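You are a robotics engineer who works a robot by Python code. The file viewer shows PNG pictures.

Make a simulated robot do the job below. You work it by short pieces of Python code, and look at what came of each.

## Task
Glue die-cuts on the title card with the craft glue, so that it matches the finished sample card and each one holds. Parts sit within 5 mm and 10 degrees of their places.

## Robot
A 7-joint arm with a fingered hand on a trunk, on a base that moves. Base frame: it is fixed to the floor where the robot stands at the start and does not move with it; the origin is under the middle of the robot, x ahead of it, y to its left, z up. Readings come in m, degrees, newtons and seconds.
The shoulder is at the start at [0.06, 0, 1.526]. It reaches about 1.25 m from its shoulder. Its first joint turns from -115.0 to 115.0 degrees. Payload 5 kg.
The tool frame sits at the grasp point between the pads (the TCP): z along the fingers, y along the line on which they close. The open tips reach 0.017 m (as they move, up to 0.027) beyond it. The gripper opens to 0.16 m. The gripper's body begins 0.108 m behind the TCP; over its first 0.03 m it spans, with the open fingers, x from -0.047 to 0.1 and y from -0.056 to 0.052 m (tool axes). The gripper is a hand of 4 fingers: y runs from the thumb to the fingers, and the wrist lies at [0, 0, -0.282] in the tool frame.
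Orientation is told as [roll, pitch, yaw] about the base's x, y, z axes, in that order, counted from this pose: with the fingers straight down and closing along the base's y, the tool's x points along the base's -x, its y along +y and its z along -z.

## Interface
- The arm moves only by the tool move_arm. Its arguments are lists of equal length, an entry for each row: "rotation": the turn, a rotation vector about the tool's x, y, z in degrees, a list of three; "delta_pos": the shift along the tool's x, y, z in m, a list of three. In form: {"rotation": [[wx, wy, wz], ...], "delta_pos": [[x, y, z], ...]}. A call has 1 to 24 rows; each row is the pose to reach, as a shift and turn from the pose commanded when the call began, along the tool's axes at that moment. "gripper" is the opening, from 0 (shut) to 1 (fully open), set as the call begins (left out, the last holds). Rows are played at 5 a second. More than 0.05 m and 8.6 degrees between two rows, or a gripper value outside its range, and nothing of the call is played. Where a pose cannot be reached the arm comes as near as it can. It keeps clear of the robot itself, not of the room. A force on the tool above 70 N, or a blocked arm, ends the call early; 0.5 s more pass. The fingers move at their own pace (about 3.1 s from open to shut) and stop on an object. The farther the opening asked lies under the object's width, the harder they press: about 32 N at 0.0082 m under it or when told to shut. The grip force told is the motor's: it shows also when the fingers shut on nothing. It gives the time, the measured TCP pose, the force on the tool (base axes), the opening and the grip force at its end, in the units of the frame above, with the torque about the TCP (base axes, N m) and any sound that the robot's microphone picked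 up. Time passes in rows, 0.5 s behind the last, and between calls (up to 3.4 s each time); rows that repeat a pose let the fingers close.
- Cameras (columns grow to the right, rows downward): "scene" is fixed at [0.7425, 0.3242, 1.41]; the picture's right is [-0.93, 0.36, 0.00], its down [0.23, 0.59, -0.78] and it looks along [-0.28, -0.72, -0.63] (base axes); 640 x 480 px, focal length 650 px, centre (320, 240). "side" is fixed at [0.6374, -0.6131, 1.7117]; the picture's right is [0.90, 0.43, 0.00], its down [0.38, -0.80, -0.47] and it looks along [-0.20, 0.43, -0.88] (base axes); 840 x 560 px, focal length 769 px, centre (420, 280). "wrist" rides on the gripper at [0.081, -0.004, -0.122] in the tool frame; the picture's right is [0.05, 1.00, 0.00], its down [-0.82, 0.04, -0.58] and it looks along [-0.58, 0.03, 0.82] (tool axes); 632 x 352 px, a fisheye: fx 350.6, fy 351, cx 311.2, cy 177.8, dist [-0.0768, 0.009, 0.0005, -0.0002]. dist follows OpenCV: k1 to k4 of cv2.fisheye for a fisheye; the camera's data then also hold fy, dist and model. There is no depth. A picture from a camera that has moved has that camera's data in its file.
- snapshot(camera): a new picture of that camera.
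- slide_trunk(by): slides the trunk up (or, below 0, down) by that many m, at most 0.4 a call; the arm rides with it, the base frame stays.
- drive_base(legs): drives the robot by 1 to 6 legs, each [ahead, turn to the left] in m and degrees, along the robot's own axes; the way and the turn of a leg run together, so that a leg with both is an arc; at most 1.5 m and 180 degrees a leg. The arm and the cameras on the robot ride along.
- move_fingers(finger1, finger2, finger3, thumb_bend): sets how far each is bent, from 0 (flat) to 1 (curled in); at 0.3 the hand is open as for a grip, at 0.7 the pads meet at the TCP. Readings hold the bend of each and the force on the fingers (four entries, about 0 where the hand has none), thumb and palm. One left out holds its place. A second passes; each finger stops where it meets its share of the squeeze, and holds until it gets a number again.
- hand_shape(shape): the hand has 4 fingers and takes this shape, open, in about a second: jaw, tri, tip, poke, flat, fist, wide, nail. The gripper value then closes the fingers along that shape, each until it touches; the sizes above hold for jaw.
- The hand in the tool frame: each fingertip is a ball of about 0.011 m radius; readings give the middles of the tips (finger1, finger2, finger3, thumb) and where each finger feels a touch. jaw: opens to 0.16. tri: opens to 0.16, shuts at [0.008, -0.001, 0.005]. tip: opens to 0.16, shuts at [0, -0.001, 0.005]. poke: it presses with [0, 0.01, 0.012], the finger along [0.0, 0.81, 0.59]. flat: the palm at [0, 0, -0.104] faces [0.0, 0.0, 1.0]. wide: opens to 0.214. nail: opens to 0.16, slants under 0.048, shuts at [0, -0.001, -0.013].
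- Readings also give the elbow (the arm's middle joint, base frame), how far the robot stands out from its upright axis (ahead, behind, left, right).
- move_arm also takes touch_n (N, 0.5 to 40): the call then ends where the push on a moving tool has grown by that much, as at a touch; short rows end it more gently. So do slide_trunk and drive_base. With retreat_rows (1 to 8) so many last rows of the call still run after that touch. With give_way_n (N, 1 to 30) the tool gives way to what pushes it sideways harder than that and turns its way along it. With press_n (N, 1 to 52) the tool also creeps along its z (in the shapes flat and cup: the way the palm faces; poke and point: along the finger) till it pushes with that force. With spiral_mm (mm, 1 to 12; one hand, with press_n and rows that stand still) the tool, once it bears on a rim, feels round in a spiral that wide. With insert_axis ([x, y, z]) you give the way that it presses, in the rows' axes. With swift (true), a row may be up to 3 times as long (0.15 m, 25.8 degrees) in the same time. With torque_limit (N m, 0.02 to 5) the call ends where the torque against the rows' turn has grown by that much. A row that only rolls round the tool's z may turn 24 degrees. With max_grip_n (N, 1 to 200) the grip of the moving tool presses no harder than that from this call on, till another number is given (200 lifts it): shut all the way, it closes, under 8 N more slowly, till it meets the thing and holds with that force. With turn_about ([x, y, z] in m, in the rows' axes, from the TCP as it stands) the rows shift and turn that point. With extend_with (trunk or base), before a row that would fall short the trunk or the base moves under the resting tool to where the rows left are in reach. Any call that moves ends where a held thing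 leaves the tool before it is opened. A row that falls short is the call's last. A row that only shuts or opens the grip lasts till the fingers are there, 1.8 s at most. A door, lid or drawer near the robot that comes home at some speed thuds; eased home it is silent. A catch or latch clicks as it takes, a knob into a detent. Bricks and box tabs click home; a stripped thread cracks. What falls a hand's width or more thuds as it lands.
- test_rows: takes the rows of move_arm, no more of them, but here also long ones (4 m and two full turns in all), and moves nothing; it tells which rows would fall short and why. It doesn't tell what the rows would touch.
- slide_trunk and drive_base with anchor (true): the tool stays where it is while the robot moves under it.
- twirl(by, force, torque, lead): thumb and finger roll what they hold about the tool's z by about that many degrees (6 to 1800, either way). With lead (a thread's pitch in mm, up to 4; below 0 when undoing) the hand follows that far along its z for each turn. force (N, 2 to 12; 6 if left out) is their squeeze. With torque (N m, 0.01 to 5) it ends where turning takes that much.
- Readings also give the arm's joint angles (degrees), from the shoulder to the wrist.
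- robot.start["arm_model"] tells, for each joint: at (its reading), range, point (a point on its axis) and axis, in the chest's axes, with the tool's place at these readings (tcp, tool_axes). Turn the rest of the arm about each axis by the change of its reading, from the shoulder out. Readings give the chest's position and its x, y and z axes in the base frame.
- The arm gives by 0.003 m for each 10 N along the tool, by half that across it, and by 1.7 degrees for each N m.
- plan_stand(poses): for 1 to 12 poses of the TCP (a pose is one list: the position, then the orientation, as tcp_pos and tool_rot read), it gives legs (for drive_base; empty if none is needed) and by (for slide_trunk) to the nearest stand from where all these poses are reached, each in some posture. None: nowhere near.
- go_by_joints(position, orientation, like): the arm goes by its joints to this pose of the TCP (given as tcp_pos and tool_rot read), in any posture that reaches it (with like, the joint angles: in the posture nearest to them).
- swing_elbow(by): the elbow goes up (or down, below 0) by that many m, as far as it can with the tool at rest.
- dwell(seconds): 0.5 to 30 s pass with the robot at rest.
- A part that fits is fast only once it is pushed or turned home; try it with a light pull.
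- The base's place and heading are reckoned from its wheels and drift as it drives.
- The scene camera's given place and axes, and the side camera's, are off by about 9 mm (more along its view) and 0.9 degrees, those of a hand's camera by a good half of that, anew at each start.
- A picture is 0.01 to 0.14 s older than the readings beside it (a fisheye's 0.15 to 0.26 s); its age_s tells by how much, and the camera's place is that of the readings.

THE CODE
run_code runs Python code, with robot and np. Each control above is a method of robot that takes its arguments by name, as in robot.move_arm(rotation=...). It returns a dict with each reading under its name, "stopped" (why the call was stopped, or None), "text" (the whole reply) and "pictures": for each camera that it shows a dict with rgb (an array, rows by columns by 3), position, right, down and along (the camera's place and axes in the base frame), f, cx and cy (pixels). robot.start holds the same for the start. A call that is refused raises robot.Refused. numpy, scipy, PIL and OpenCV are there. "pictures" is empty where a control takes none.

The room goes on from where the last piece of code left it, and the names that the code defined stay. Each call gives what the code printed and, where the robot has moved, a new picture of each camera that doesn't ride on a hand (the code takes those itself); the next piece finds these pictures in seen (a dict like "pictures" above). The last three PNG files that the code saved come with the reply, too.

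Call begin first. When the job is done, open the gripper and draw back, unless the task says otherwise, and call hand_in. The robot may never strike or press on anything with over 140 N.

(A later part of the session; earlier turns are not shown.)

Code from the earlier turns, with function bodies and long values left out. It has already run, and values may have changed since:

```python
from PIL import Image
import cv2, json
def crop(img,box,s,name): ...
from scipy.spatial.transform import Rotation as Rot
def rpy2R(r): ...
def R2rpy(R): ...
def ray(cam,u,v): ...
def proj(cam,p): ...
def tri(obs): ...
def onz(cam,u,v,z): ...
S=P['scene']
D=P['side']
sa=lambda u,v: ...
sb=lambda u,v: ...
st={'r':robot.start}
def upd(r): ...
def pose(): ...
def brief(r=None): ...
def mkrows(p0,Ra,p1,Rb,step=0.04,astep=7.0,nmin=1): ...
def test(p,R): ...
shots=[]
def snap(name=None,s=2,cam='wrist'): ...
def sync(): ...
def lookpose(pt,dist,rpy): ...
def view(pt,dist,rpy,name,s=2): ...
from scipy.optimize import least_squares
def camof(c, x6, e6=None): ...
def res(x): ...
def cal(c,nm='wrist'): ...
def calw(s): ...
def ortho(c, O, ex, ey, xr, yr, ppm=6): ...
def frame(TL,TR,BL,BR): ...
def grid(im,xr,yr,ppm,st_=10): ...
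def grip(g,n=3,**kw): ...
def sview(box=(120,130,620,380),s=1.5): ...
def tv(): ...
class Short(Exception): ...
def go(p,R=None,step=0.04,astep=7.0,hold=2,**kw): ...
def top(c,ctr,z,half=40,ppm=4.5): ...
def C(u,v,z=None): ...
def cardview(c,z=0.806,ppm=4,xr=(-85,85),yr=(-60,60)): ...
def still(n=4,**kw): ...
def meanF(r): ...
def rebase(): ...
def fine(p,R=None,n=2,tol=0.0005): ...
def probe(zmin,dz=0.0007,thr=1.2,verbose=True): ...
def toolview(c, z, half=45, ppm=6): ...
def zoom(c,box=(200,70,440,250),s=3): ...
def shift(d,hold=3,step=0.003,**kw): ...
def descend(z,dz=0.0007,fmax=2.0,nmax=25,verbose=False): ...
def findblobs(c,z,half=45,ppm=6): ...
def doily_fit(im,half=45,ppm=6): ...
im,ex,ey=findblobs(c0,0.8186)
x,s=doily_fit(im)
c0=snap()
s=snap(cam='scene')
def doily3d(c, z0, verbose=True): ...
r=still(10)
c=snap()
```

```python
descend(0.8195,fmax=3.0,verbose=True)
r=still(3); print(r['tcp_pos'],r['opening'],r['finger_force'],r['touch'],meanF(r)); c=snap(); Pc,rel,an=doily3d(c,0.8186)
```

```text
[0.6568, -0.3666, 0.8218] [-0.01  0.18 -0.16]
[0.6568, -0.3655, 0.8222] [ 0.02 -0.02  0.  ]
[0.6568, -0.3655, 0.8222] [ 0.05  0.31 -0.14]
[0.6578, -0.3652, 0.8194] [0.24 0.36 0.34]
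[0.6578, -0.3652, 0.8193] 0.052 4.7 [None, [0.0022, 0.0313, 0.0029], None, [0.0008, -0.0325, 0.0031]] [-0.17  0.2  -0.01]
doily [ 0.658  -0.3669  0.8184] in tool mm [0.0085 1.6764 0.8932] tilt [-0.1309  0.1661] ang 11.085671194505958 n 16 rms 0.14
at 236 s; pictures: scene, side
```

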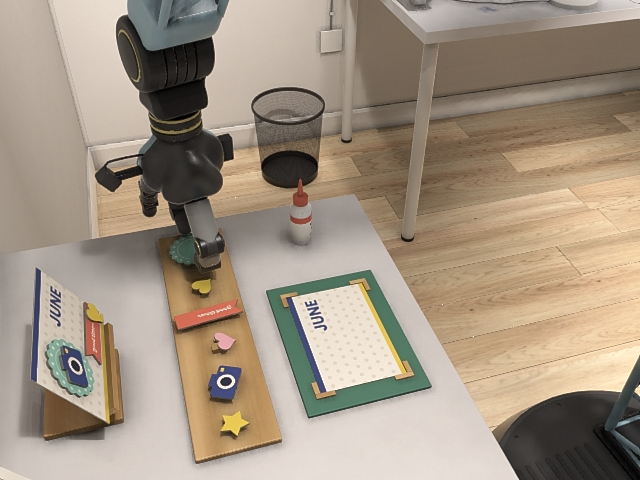

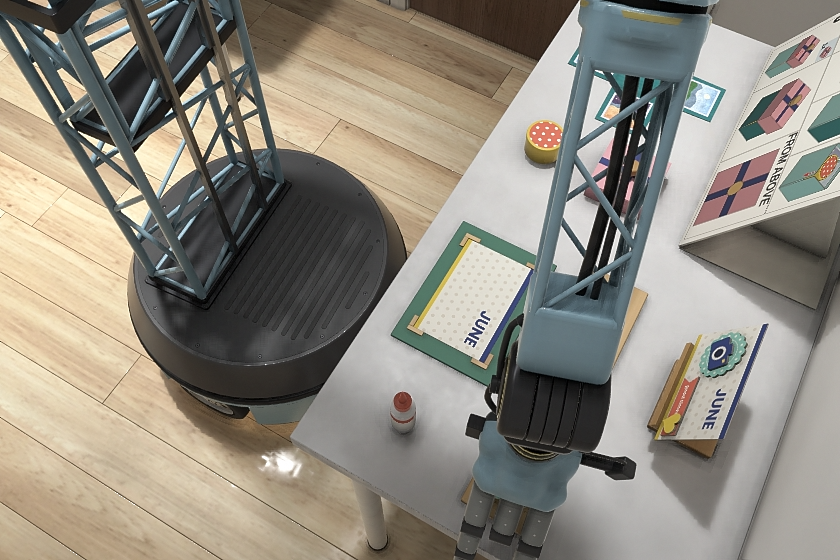

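```python
pz=st['cmd'][0].copy()
r=shift([0,0,0.012],step=0.004); print(r['tcp_pos'],r['opening'],r['finger_force'],r['touch'],meanF(r)); c=snap(); Pc,rel,an=doily3d(c,c['tcp'][2]-0.001)
go(st['cmd'][0],[0,0,207]); go(st['cmd'][0],[0,0,187]); r=still(15)
print(r['tcp_pos'],r['opening'],r['finger_force'],r['touch'],meanF(r)); c=snap(); Pc,rel,an=doily3d(c,c['tcp'][2]-0.001)
```

```text
[0.6563, -0.3652, 0.8321] 0.052 4.0 [None, [0.0, 0.0315, 0.002], None, [0.0003, -0.0319, 0.0027]] [-0.25  0.01  0.13]
doily [ 0.6574 -0.3649  0.8299] in tool mm [ 1.1084 -0.1667  2.2089] tilt [-0.0665  0.2097] ang 11.051381924026566 n 16 rms 0.16
[0.6562, -0.3653, 0.8317] 0.052 3.8 [None, [0.0016, 0.0311, 0.0028], None, [0.0009, -0.0315, 0.0026]] [ 0.    0.08 -0.04]
doily [ 0.657  -0.3652  0.83  ] in tool mm [0.8266 0.0276 1.7205] tilt [-0.0949  0.2181] ang 11.035281918105968 n 16 rms 0.15
at 243 s; pictures: scene, side
```

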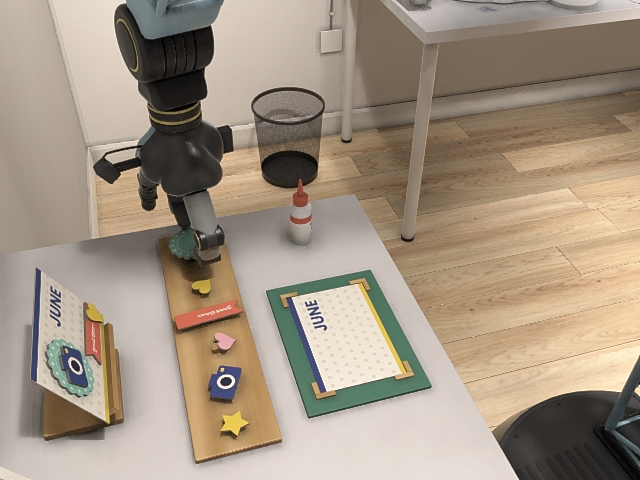

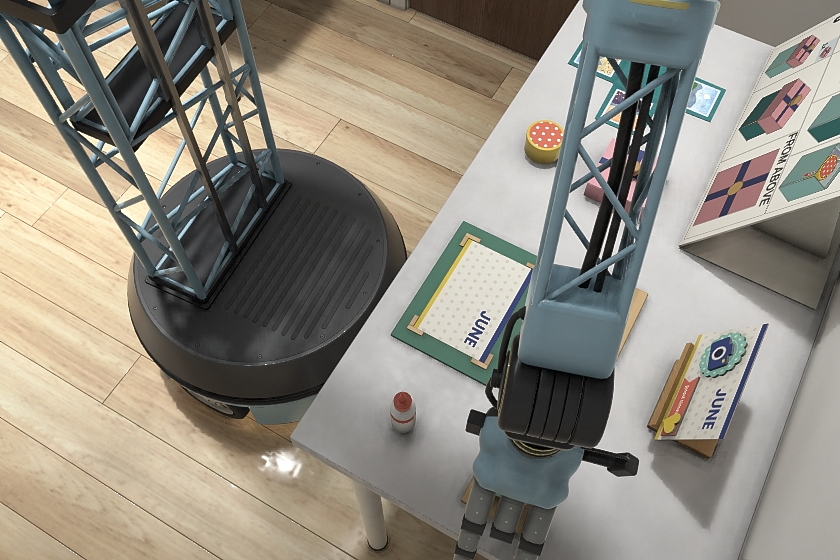

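```python
CTs=np.array([s['R'].T@(s['position']-s['tcp']) for s in shots]); print(CTs.mean(0),CTs.std(0))
CRs=Rot.from_matrix([s['R'].T@np.array([s['right'],s['down'],s['along']]).T for s in shots]); CRm=CRs.mean(); print(np.degrees((CRm.inv()*CRs).as_rotvec().std(0)))
CT=CTs.mean(0); CR=CRm.as_matrix()
_snap=snap
def snap(name=None,s=2,cam='wrist'):
    c=_snap(name,s,cam)
    if cam=='wrist':
        c['tcp_read']=c['tcp']; c['R_read']=c['R']
        M=Rot.from_matrix(np.array([c['right'],c['down'],c['along']]).T).as_matrix()
        c['R']=M@CR.T; c['tcp']=np.array(c['position'])-c['R']@CT
    return c
descend(0.8203,fmax=1.5,verbose=True)
c=snap(); print(c['tcp'],c['tcp_read']); doily3d(c,0.8186)
r=grip(0.35,3); print(r['opening'],meanF(r))
shift([0,0,0.02],step=0.004); c=snap();print(c['tcp'],c['tcp_read']); Pc,rel,an=doily3d(c,0.8186)
dO=Pc.copy()
```

```text
[ 0.081  -0.004  -0.1224] [0.0008 0.0008 0.0008]
[0.1376 0.0767 0.0795]
[0.6565, -0.3661, 0.824] [-0.09  0.36 -0.58]
[0.6568, -0.3651, 0.8227] [ 0.16  0.24 -0.23]
[0.6568, -0.3651, 0.8227] [ 0.18  0.04 -0.28]
[0.6569, -0.3659, 0.822] [-0.16  0.   -0.12]
[0.658, -0.364, 0.8228] [-0.03  0.35 -0.58]
[0.6576, -0.3657, 0.8205] [0.26 0.46 0.25]
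[ 0.6565 -0.3651  0.8191] [ 0.6576 -0.3657  0.8205]
doily [ 0.6578 -0.3651  0.8169] in tool mm [1.2341 0.0705 2.2019] tilt [-0.1413  0.2239] ang 11.080949829620902 n 16 rms 0.15
0.0545 [-0.12 -0.08 -0.13]
[ 0.6574 -0.3647  0.8418] [ 0.6586 -0.3652  0.8408]
doily [ 0.6587 -0.364   0.8188] in tool mm [ 1.1938 -0.5268 23.0828] tilt [0.0168 0.2507] ang 11.096708002588565 n 16 rms 0.1
at 251 s; pictures: scene, side
```

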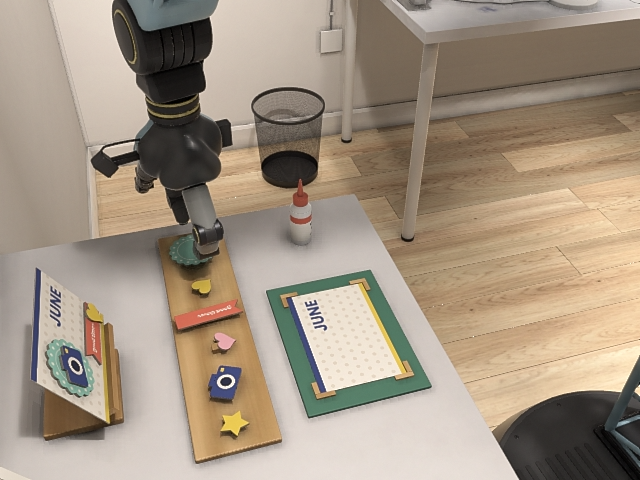

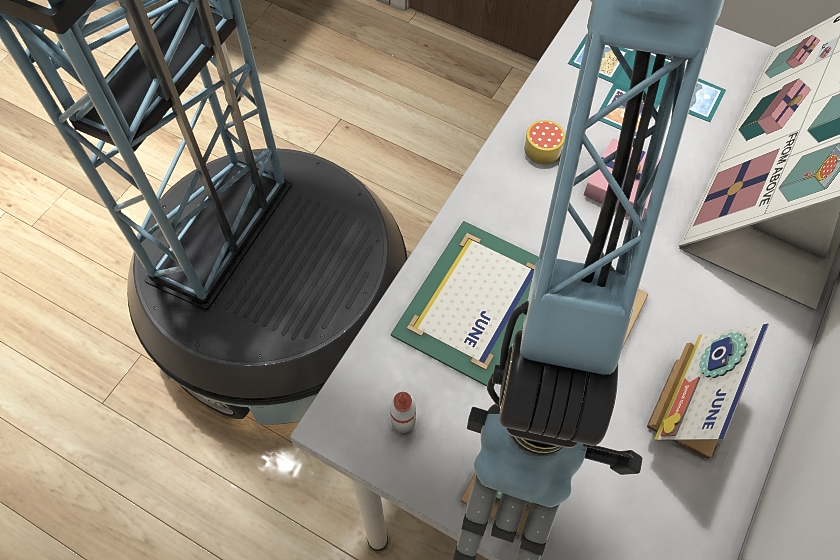

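```python
go([0.62,-0.33,1.0],[0,0,187],step=0.03)
bO=np.array([0.5084,-0.3526,0.80])
ims=[]
for c in [calw('w11'),cal(S,'scene'),calw('w10')]:
    d=bO-c['position']; d[2]=0; d/=np.linalg.norm(d); ex=np.cross(d,[0,0,1.])
    ims.append(grid(ortho(c,bO,ex,[0,0,1.],(-30,30),(-15,115),7),(-30,30),(-15,115),7))
Image.fromarray(np.hstack(ims)).save('a.png')
print(tri([(cal(S,'scene'),355,194),(cal(D,'side'),291,436)]))
print(onz(calw('w15'),992/2,22/2,0.8),onz(calw('w15'),781/2,700/2,0.8),onz(calw('w5'),71/2,73/2,0.8),onz(calw('w5'),600/2,11/2,0.8),onz(calw('w5'),1000/2,75/2,0.8))
def Rside(head,down,flip=False):
    # tool z along heading (deg), tilted down; camera below unless flip
    h=np.radians(head);a=np.radians(down); z=np.array([np.cos(h)*np.cos(a),np.sin(h)*np.cos(a),-np.sin(a)])
    x=np.array([0,0,-1.])-z*(-z[2]); x/=np.linalg.norm(x)
    if flip: x=-x
    return np.array([x,np.cross(z,x),z]).T
for head in [90,70,50]:
    ps=[list(bO+[0,0,0.045])+list(R2rpy(Rside(head,10))),list(C(-37,4,0.865))+list(R2rpy(Rside(head,8,True))),list(C(55,-28,0.865))+list(R2rpy(Rside(head,8,True)))]
    print(head,robot.plan_stand(poses=[[float(v) for v in p] for p in ps])['text'])
```

```text
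(array([ 0.3939, -0.4267,  0.7985]), [0.0002, 0.0002])
[ 0.7699 -0.4559  0.8   ] [ 0.4605 -0.432   0.8   ] [ 0.395  -0.4264  0.8   ] [ 0.4123 -0.1795  0.8   ] [ 0.424  -0.0229  0.8   ]
90 legs: [[0.0, -45.0], [0.1061, 0.0], [0.0, 45.0]]
by: -0.3
70 legs: []
by: -0.3
50 legs: []
by: -0.2
at 252 s; pictures: scene, side, a.png
```

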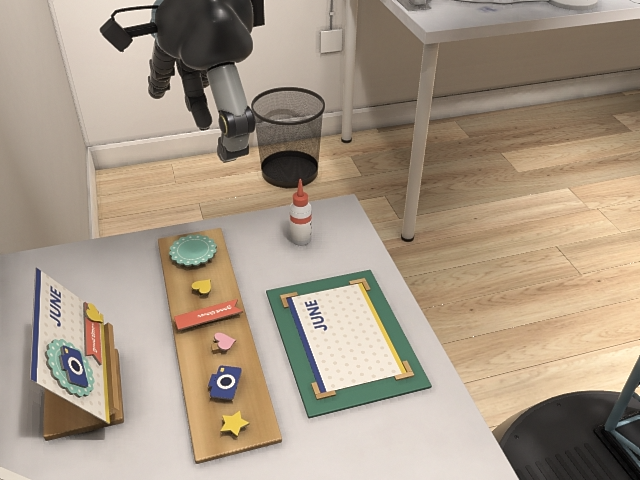

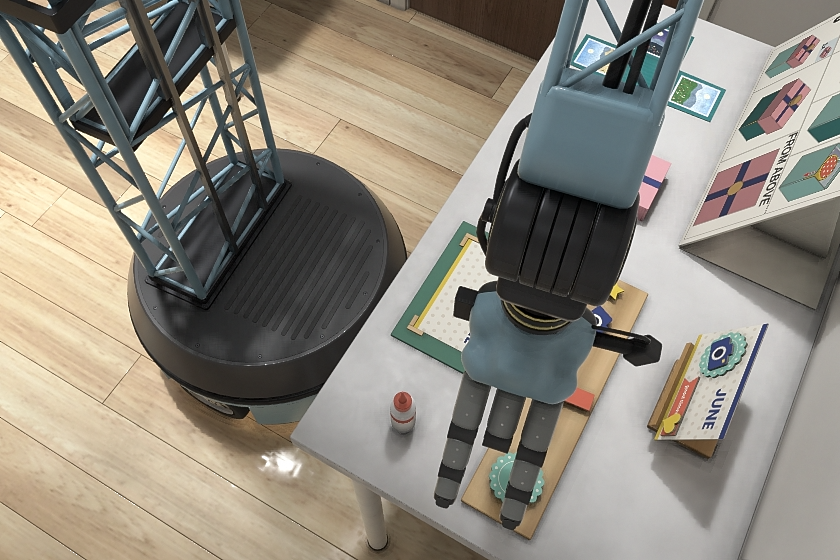

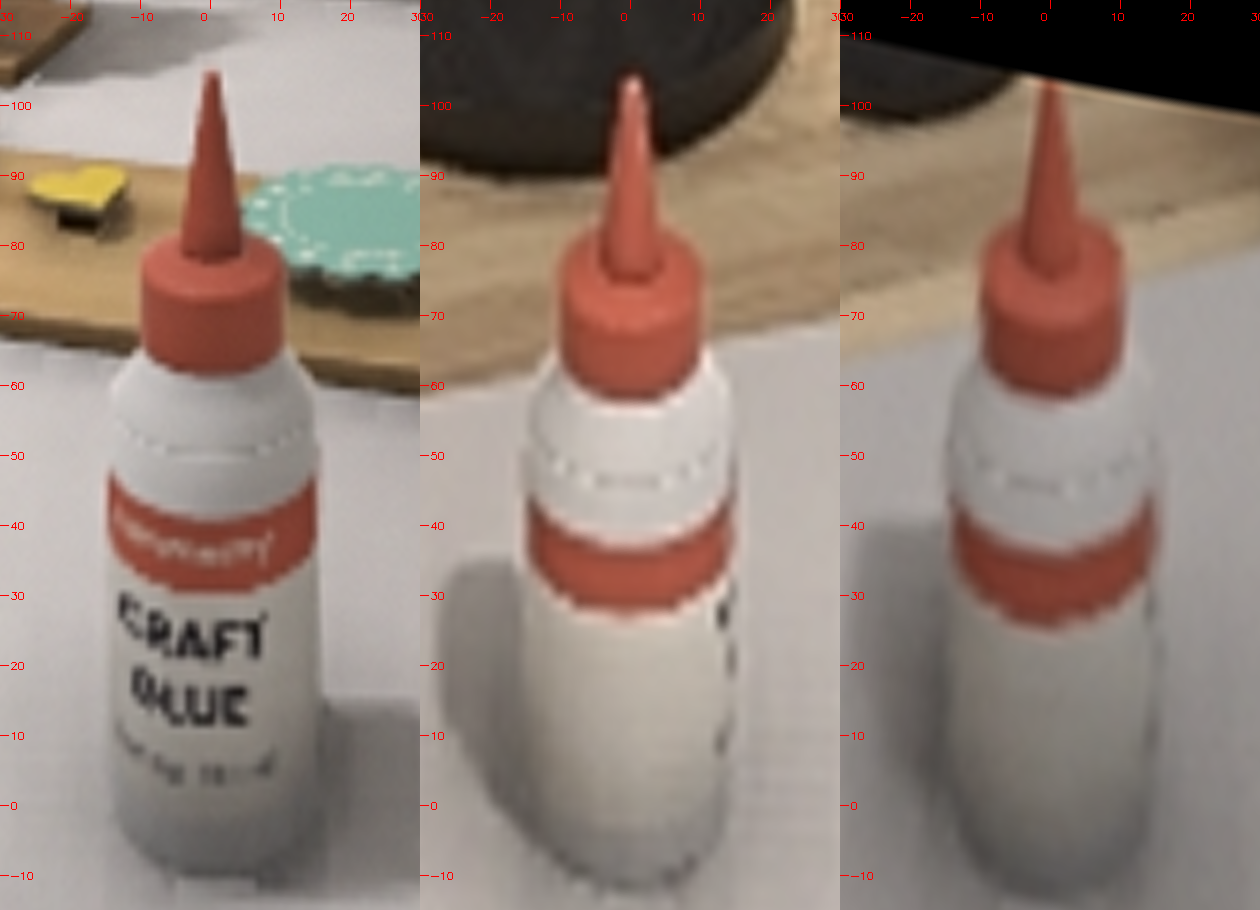

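```python
go([0.55,-0.33,1.10],[0,0,110])
upd(robot.hand_shape(shape='jaw'))
r=upd(robot.slide_trunk(by=-0.3,anchor=True)); print(r['text']); sync()
Rg=Rside(70,10); print(R2rpy(Rg))
def testpath(lst):
    p0,Ra=st['cmd']; ro=[];dp=[]
    for p,R in lst:
        R=rpy2R(R) if np.shape(R)==(3,) else R
        ro.append(Rot.from_matrix(Ra.T@R).as_rotvec(degrees=True).tolist()); dp.append((Ra.T@(np.array(p)-p0)).tolist())
    return robot.test_rows(rotation=ro,delta_pos=dp)['text']
bG=bO+[0,0,0.045]
rz=lambda R,a: R@Rot.from_euler('z',a,degrees=True).as_matrix()
print(testpath([([0.5,-0.42,1.05],[0,-30,70]),([0.48,-0.44,1.0],Rg),(bG-0.07*Rg[:,2],Rg),(bG,Rg),(bG+[0,0,0.15],Rg)]))
```

```text
t: 261.3
tcp_pos: [0.5475, -0.3295, 1.102]
tool_rot: [-0.1, 0.3, 109.8]
wrist_force: [0.2, -0.1, 0.9]
torque: [-0.01, 0.02, 0.01]
opening: 0.1598
finger_force: 0.0
shape: jaw
bend: [0.3, 0.3, 0.29, 0.29]
finger forces: [0.0, 0.0, 0.0, 0.0, 0.0, 0.0]
fingertips: [[0.0297, 0.09, 0.0055], [-0.0005, 0.0892, 0.0056], [-0.0303, 0.0882, 0.0098], [0.0004, -0.0927, 0.0035]]
joint angles: [-18.1, 45.6, -72.6, 112.5, 50.6, 61.9, 83.0]
elbow: [0.4217, 0.075, 1.5721]
trunk travel left (down, up): [-0.586, 0.404]
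robot x, y, heading: [0.0015, 0.0033, -0.1]
stands out: [0.655, 0.31, 0.35, 0.431]
chest position: [0.0005, 0.0007, 1.2321]
chest axes: [[1.0, 0.0, 0.0], [0.0, 1.0, -0.0001], [0.0, 0.0001, 1.0]]
[ -0. -80.  70.]
every row is in reach
fingertips at the last pose, as now bent (base frame): [[0.422, -0.321, 0.964], [0.424, -0.316, 0.994], [0.429, -0.308, 1.023], [0.595, -0.38, 0.994]]
at 262 s; pictures: scene, side
```

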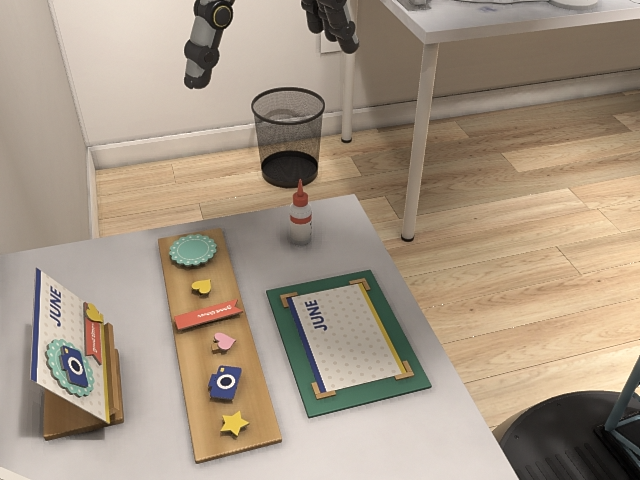

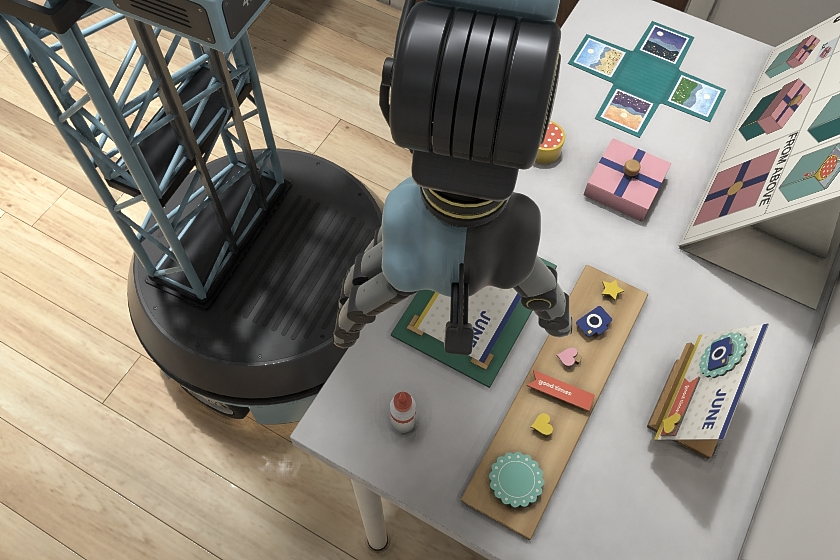

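```python
go([0.5,-0.42,1.08],[0,-30,70],gripper=0.45)
go([0.48,-0.44,1.03],Rg); print(st['r']['text'])
Ri=Rside(70,10,True)
for sg in (1,-1):
    print(sg,testpath([([0.50,-0.36,1.0],Rg),([0.50,-0.33,1.0],rz(Rg,sg*60)),([0.50,-0.3,1.0],rz(Rg,sg*120)),([0.52,-0.25,1.0],Ri),(C(-37,4,0.95),Ri),(C(-37,4,0.865),Ri),(C(55,-28,0.865),Ri)]))
c=snap('w19')
```

```text
t: 266.7
tcp_pos: [0.4779, -0.4401, 1.0283]
tool_rot: [0.0, -80.3, 70.0]
wrist_force: [-0.4, -0.3, -0.9]
mean force: [0.04, 0.15, -0.32]
torque: [-0.06, 0.0, 0.01]
opening: 0.0723
finger_force: 0.1
shape: jaw
bend: [0.52, 0.52, 0.52, 0.52]
finger forces: [0.0, 0.0, 0.0, 0.0, 0.1, 0.0]
fingertips: [[0.0303, 0.0466, 0.0064], [0.0004, 0.0458, 0.0065], [-0.0305, 0.0466, 0.0063], [-0.0005, -0.0493, 0.0044]]
joint angles: [53.7, 64.3, -18.3, 80.9, 56.0, 115.0, 108.2]
elbow: [0.3271, -0.3825, 1.4086]
joints allow a turn about the tool's z of: [60.0, -350.0]
trunk travel left (down, up): [-0.586, 0.404]
robot x, y, heading: [0.0015, 0.0033, -0.1]
stands out: [0.547, 0.31, 0.35, 0.765]
chest position: [0.001, 0.0005, 1.2307]
chest axes: [[1.0, -0.0001, -0.0001], [0.0001, 1.0, 0.0001], [0.0001, -0.0001, 1.0]]
1 would fall short: row 3, 4 (row 3: joint 6, 7 at its end (1 is at the shoulder); short by 0.02 m and 43.0 degrees; another posture of the arm reaches the last pose; with extend_with the robot looks for a place from which the rows are in reach)
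fingertips at the last pose, as now bent (base frame): [[0.536, -0.221, 0.894], [0.534, -0.226, 0.864], [0.532, -0.23, 0.835], [0.444, -0.195, 0.865]]
-1 every row is in reach
fingertips at the last pose, as now bent (base frame): [[0.536, -0.221, 0.894], [0.534, -0.226, 0.864], [0.532, -0.23, 0.835], [0.444, -0.195, 0.865]]
at 267 s; pictures: scene, side, w19.png
```

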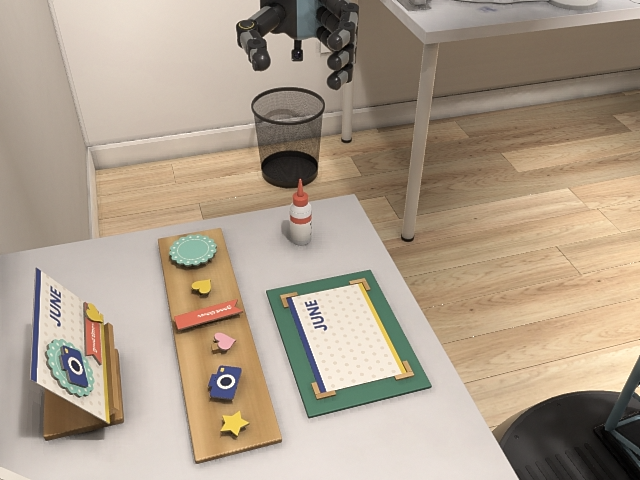

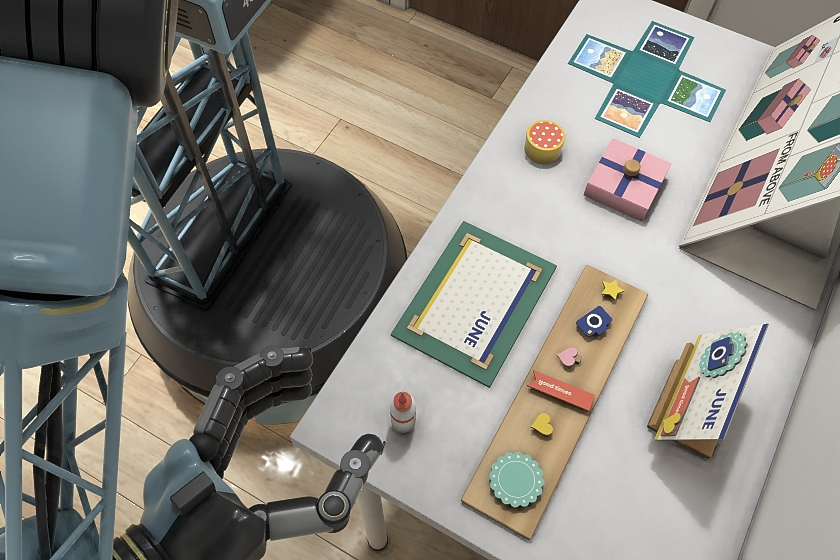

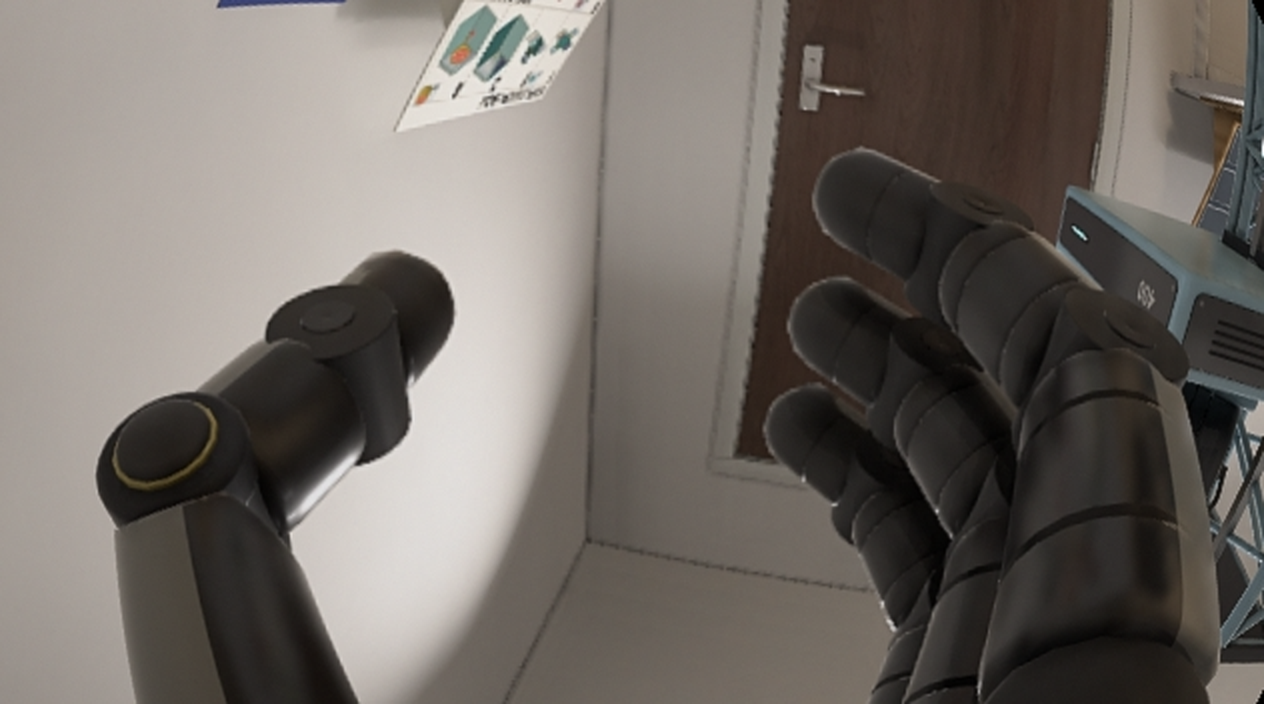

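```python
Rg=Rside(68,8); bG=bO+[0,0,0.0465]-Rg[:,2]*0.005; print(bG)
pre=bG-0.055*Rg[:,2]
go(pre+[0,0,0.08],Rg,step=0.025)
go(pre+[0,0,0.004],Rg,step=0.012,hold=4); brief(); print(meanF(st['r']))
c=snap('w20')
s=snap(cam='scene'); crop(s['rgb'],(200,60,420,280),4,'a.png')
s=snap(cam='side'); crop(s['rgb'],(240,340,500,560),4,'b.png')
```

```text
[ 0.5065 -0.3572  0.8472]
{'t': 270.5, 'stopped': None, 'tcp_pos': [0.4844, -0.4082, 0.8587], 'tool_rot': [-0.2, -82.3, 68.4], 'wrist_force': [-0.3, -0.8, 0.1], 'opening': 0.0723, 'finger_force': 0.1, 'joint angles': [63.3, 77.9, -1.6, 76.0, 49.1, 100.8, 108.5]} []
[ 0.01 -0.31  0.04]
at 271 s; pictures: scene, side, w20.png, a.png, b.png
```

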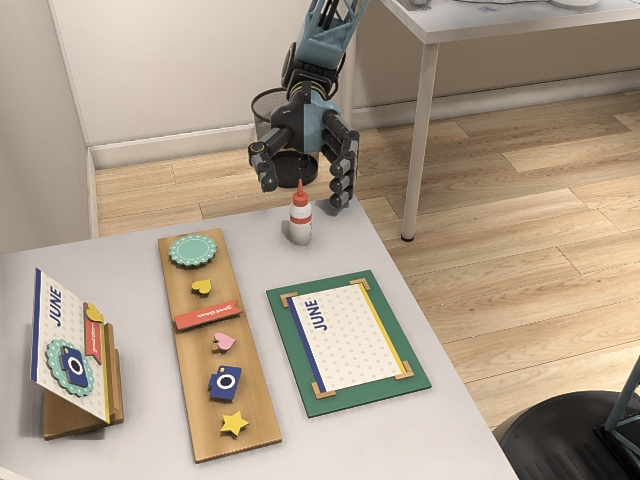

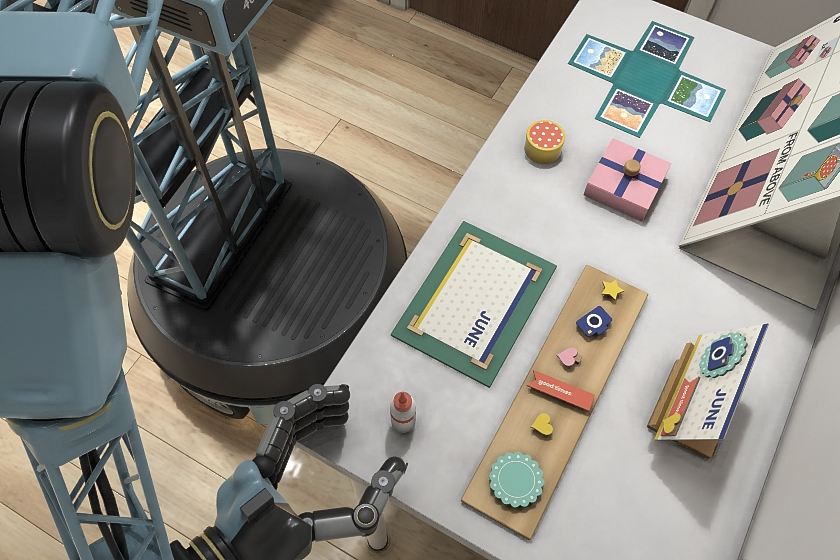

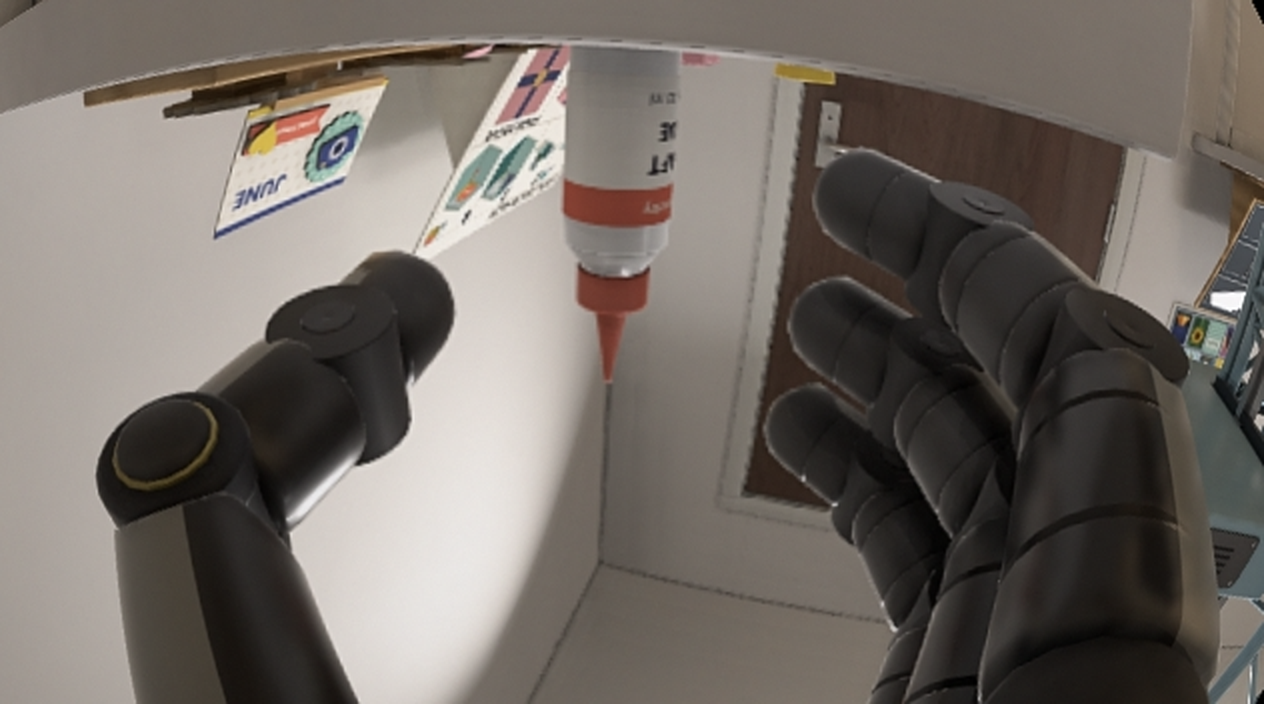

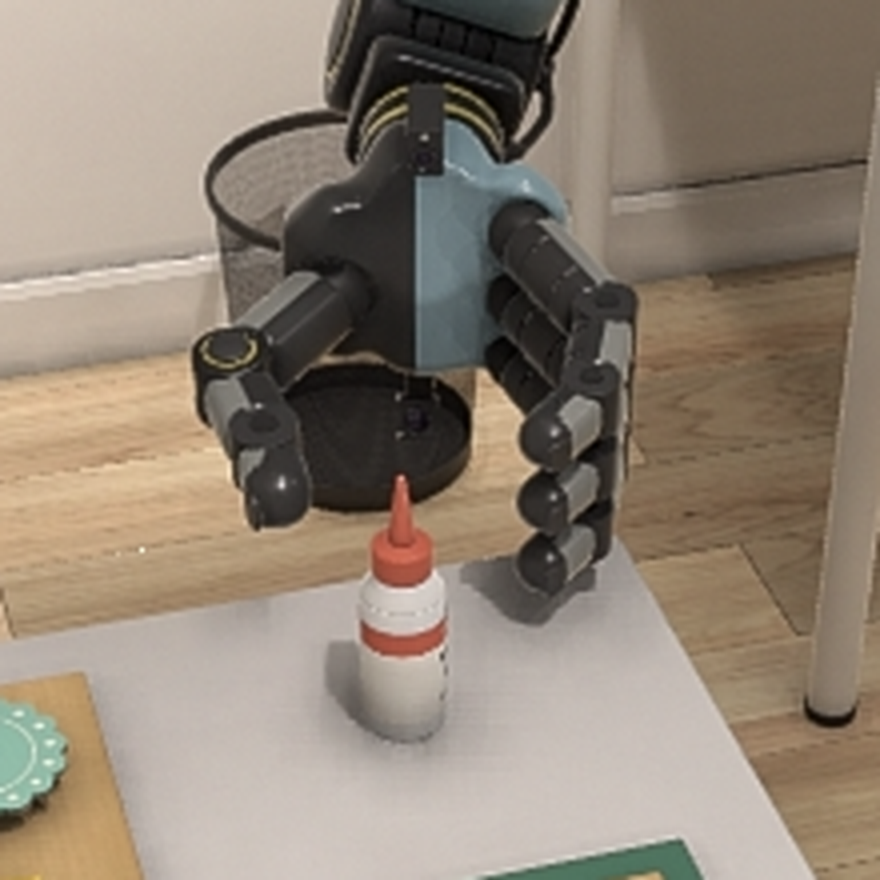

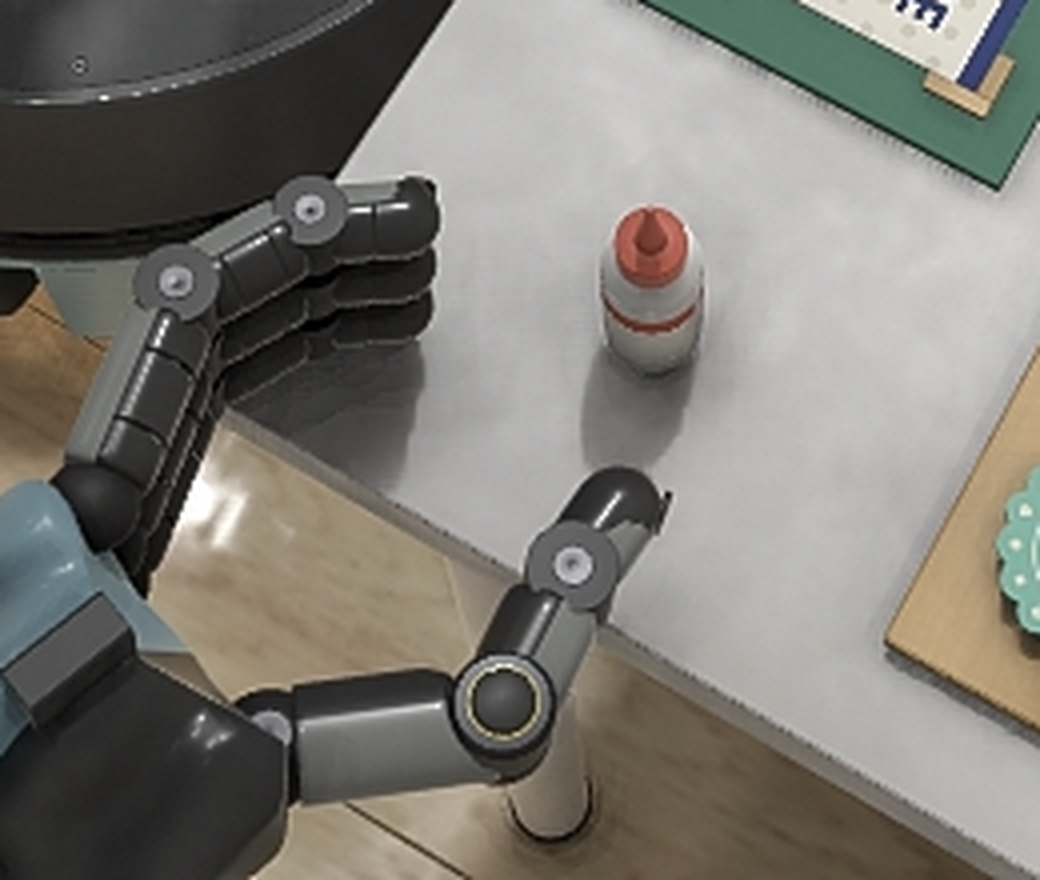

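```python
print(proj(cal(c),bO+[0,0,0.1045])*2, (609,383))
o,d=ray(cal(c),609/2,383/2); t=((bO-o)@Rg[:,2]+0.1045*Rg[2,2])/(d@Rg[:,2]); print(o+d*t, c['R'].T@(o+d*t-c['tcp']))
r=go(bG+[0,0,0.002],Rg,step=0.008,hold=3,touch_n=4); brief(); print(meanF(r))
c=snap(); print(c['tcp'])
descend(bG[2]); brief()
r=grip(0.0,12,max_grip_n=4); print(r['text'])
c=snap('w21')
```

```text
[606.9094 380.8789] (609, 383)
[ 0.5078 -0.3522  0.9053] [-0.0549 -0.0012  0.0526]
{'t': 273.6, 'stopped': None, 'tcp_pos': [0.5049, -0.3559, 0.848], 'tool_rot': [-0.2, -82.3, 68.4], 'wrist_force': [0.2, -0.1, 0.0], 'opening': 0.0723, 'finger_force': 0.0, 'joint angles': [60.8, 76.9, -0.3, 81.8, 50.7, 96.0, 106.3]} []
[ 0.35  0.11 -0.13]
[ 0.5038 -0.3565  0.849 ]
{'t': 274.9, 'stopped': None, 'tcp_pos': [0.5045, -0.3565, 0.8467], 'tool_rot': [-0.2, -82.3, 68.4], 'wrist_force': [0.0, 0.2, 0.3], 'opening': 0.0723, 'finger_force': 0.0, 'joint angles': [60.8, 77.0, -0.3, 81.7, 50.7, 96.0, 106.3]} []
t: 279.3
tcp_pos: [0.5045, -0.3565, 0.8467]
tool_rot: [-0.2, -82.3, 68.3]
wrist_force: [-0.5, 0.2, 0.4]
mean force: [-0.09, 0.09, 0.07]
torque: [-0.05, 0.0, -0.05]
opening: 0.0263
finger_force: 4.2
shape: jaw
bend: [0.64, 0.64, 0.67, 0.63]
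finger forces: [1.2, 1.3, 1.1, 0.0, 3.7, 0.0]
fingertips: [[0.03, 0.0237, 0.0058], [0.0, 0.0232, 0.0063], [-0.0303, 0.0166, 0.0064], [0.0008, -0.0267, 0.004]]
touch: [[0.0302, 0.0138, 0.0069], [0.0006, 0.0136, 0.0051], [-0.0307, 0.0079, 0.0044], [0.0001, -0.0164, 0.0029]]
joint angles: [60.8, 77.0, -0.3, 81.7, 50.7, 96.0, 106.3]
elbow: [0.3043, -0.4329, 1.3011]
joints allow a turn about the tool's z of: [70.0, -320.0]
trunk travel left (down, up): [-0.586, 0.404]
robot x, y, heading: [0.0015, 0.0033, -0.1]
stands out: [0.565, 0.31, 0.35, 0.679]
chest position: [-0.0008, -0.0005, 1.228]
chest axes: [[1.0, 0.0, -0.0001], [0.0, 1.0, 0.0002], [0.0001, -0.0002, 1.0]]
at 279 s; pictures: scene, side, w21.png
```

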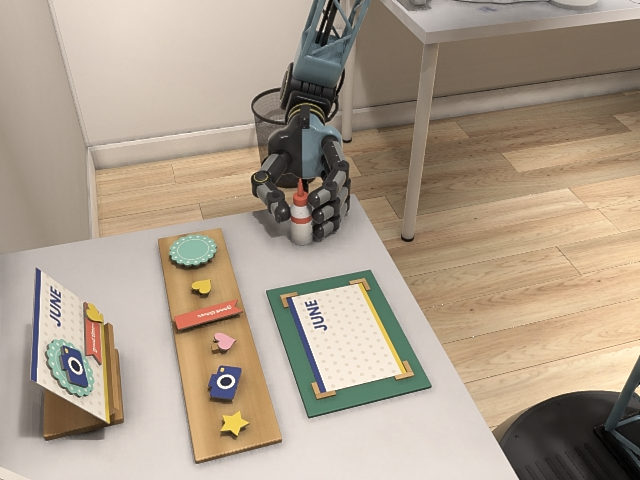

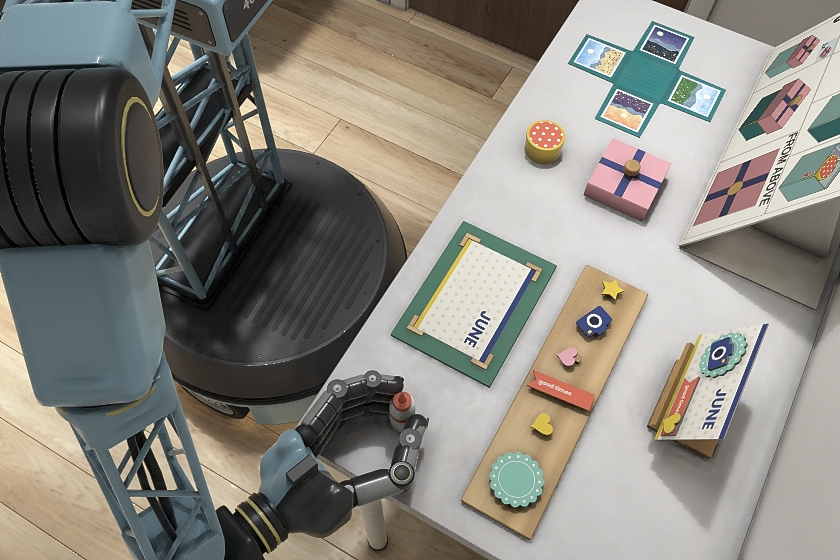

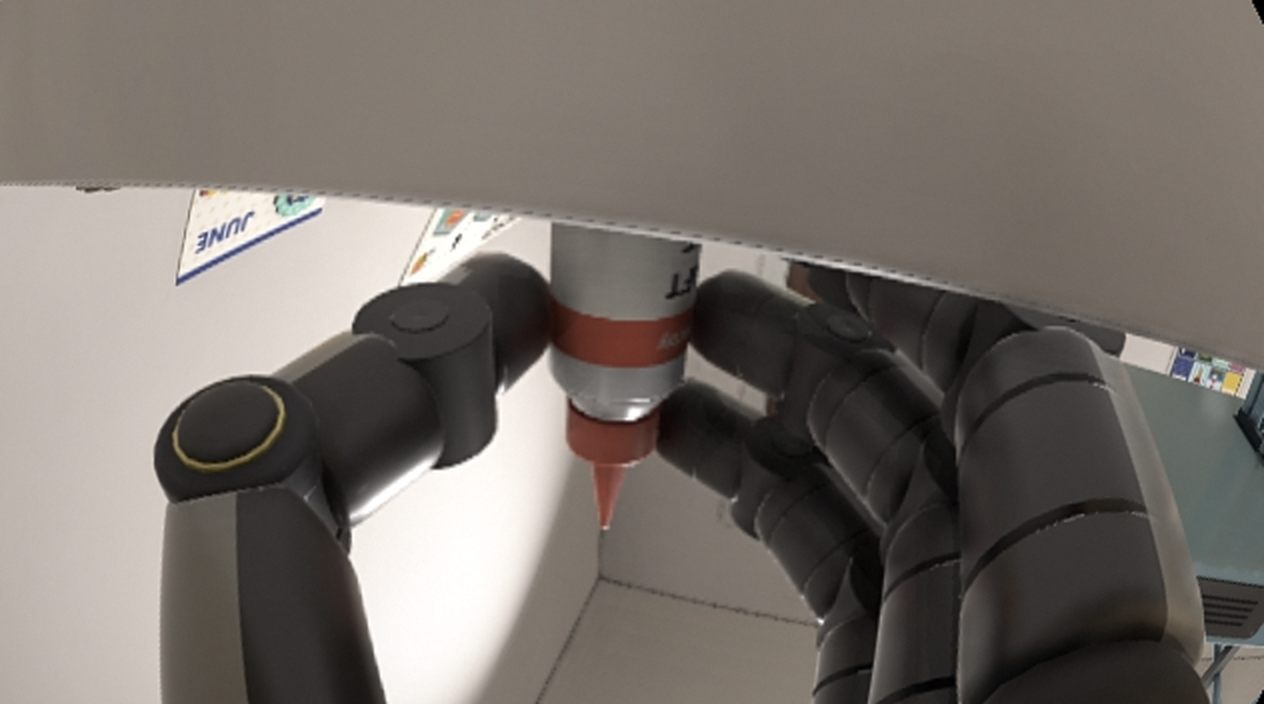

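```python
pm,Rm=pose(); home=(pm+c['tcp'])/2; homecmd=st['cmd'][0].copy()
nzT=Rm.T@(np.array([0.5081,-0.3524,0.9047])-home); print(nzT)
def toolcam(c):
    d=dict(c); d['position']=CT; d['right'],d['down'],d['along']=CR.T; return cal(d)
TC=toolcam(c); print(proj(TC,nzT)*2)
shift([0,0,0.03],step=0.008,hold=1); shift([0,0,0.09],step=0.025,hold=1); c1=snap()
Ri=Rside(68,9,True)
p1=np.array([0.51,-0.33,0.965])
go(p1,rz(Rg,-90),hold=0); go(p1,Ri); brief(); print(st['r']['finger forces'],st['r']['touch'])
still(8); c2=snap('w22')
Image.fromarray(np.hstack([zoom(c1,(220,40,420,320),3),zoom(c2,(220,40,420,320),3)])).save('a.png')
```

```text
[-0.0584 -0.0009 -0.0023]
[605.9592 525.6271]
{'t': 287.9, 'stopped': None, 'tcp_pos': [0.5071, -0.3294, 0.9646], 'tool_rot': [0.1, 81.1, -111.7], 'wrist_force': [0.0, 0.3, 0.0], 'opening': 0.0266, 'finger_force': 3.7, 'joint angles': [88.1, 72.9, 39.9, 94.3, 23.1, 76.5, -48.3]} []
[0.8, 2.0, 0.8, 0.1, 3.7, 0.0] [[0.0301, 0.0135, 0.007], [0.0, 0.0138, 0.0062], [-0.0297, 0.008, 0.004], [0.0002, -0.0163, 0.0038]]
at 290 s; pictures: scene, side, w22.png, a.png
```

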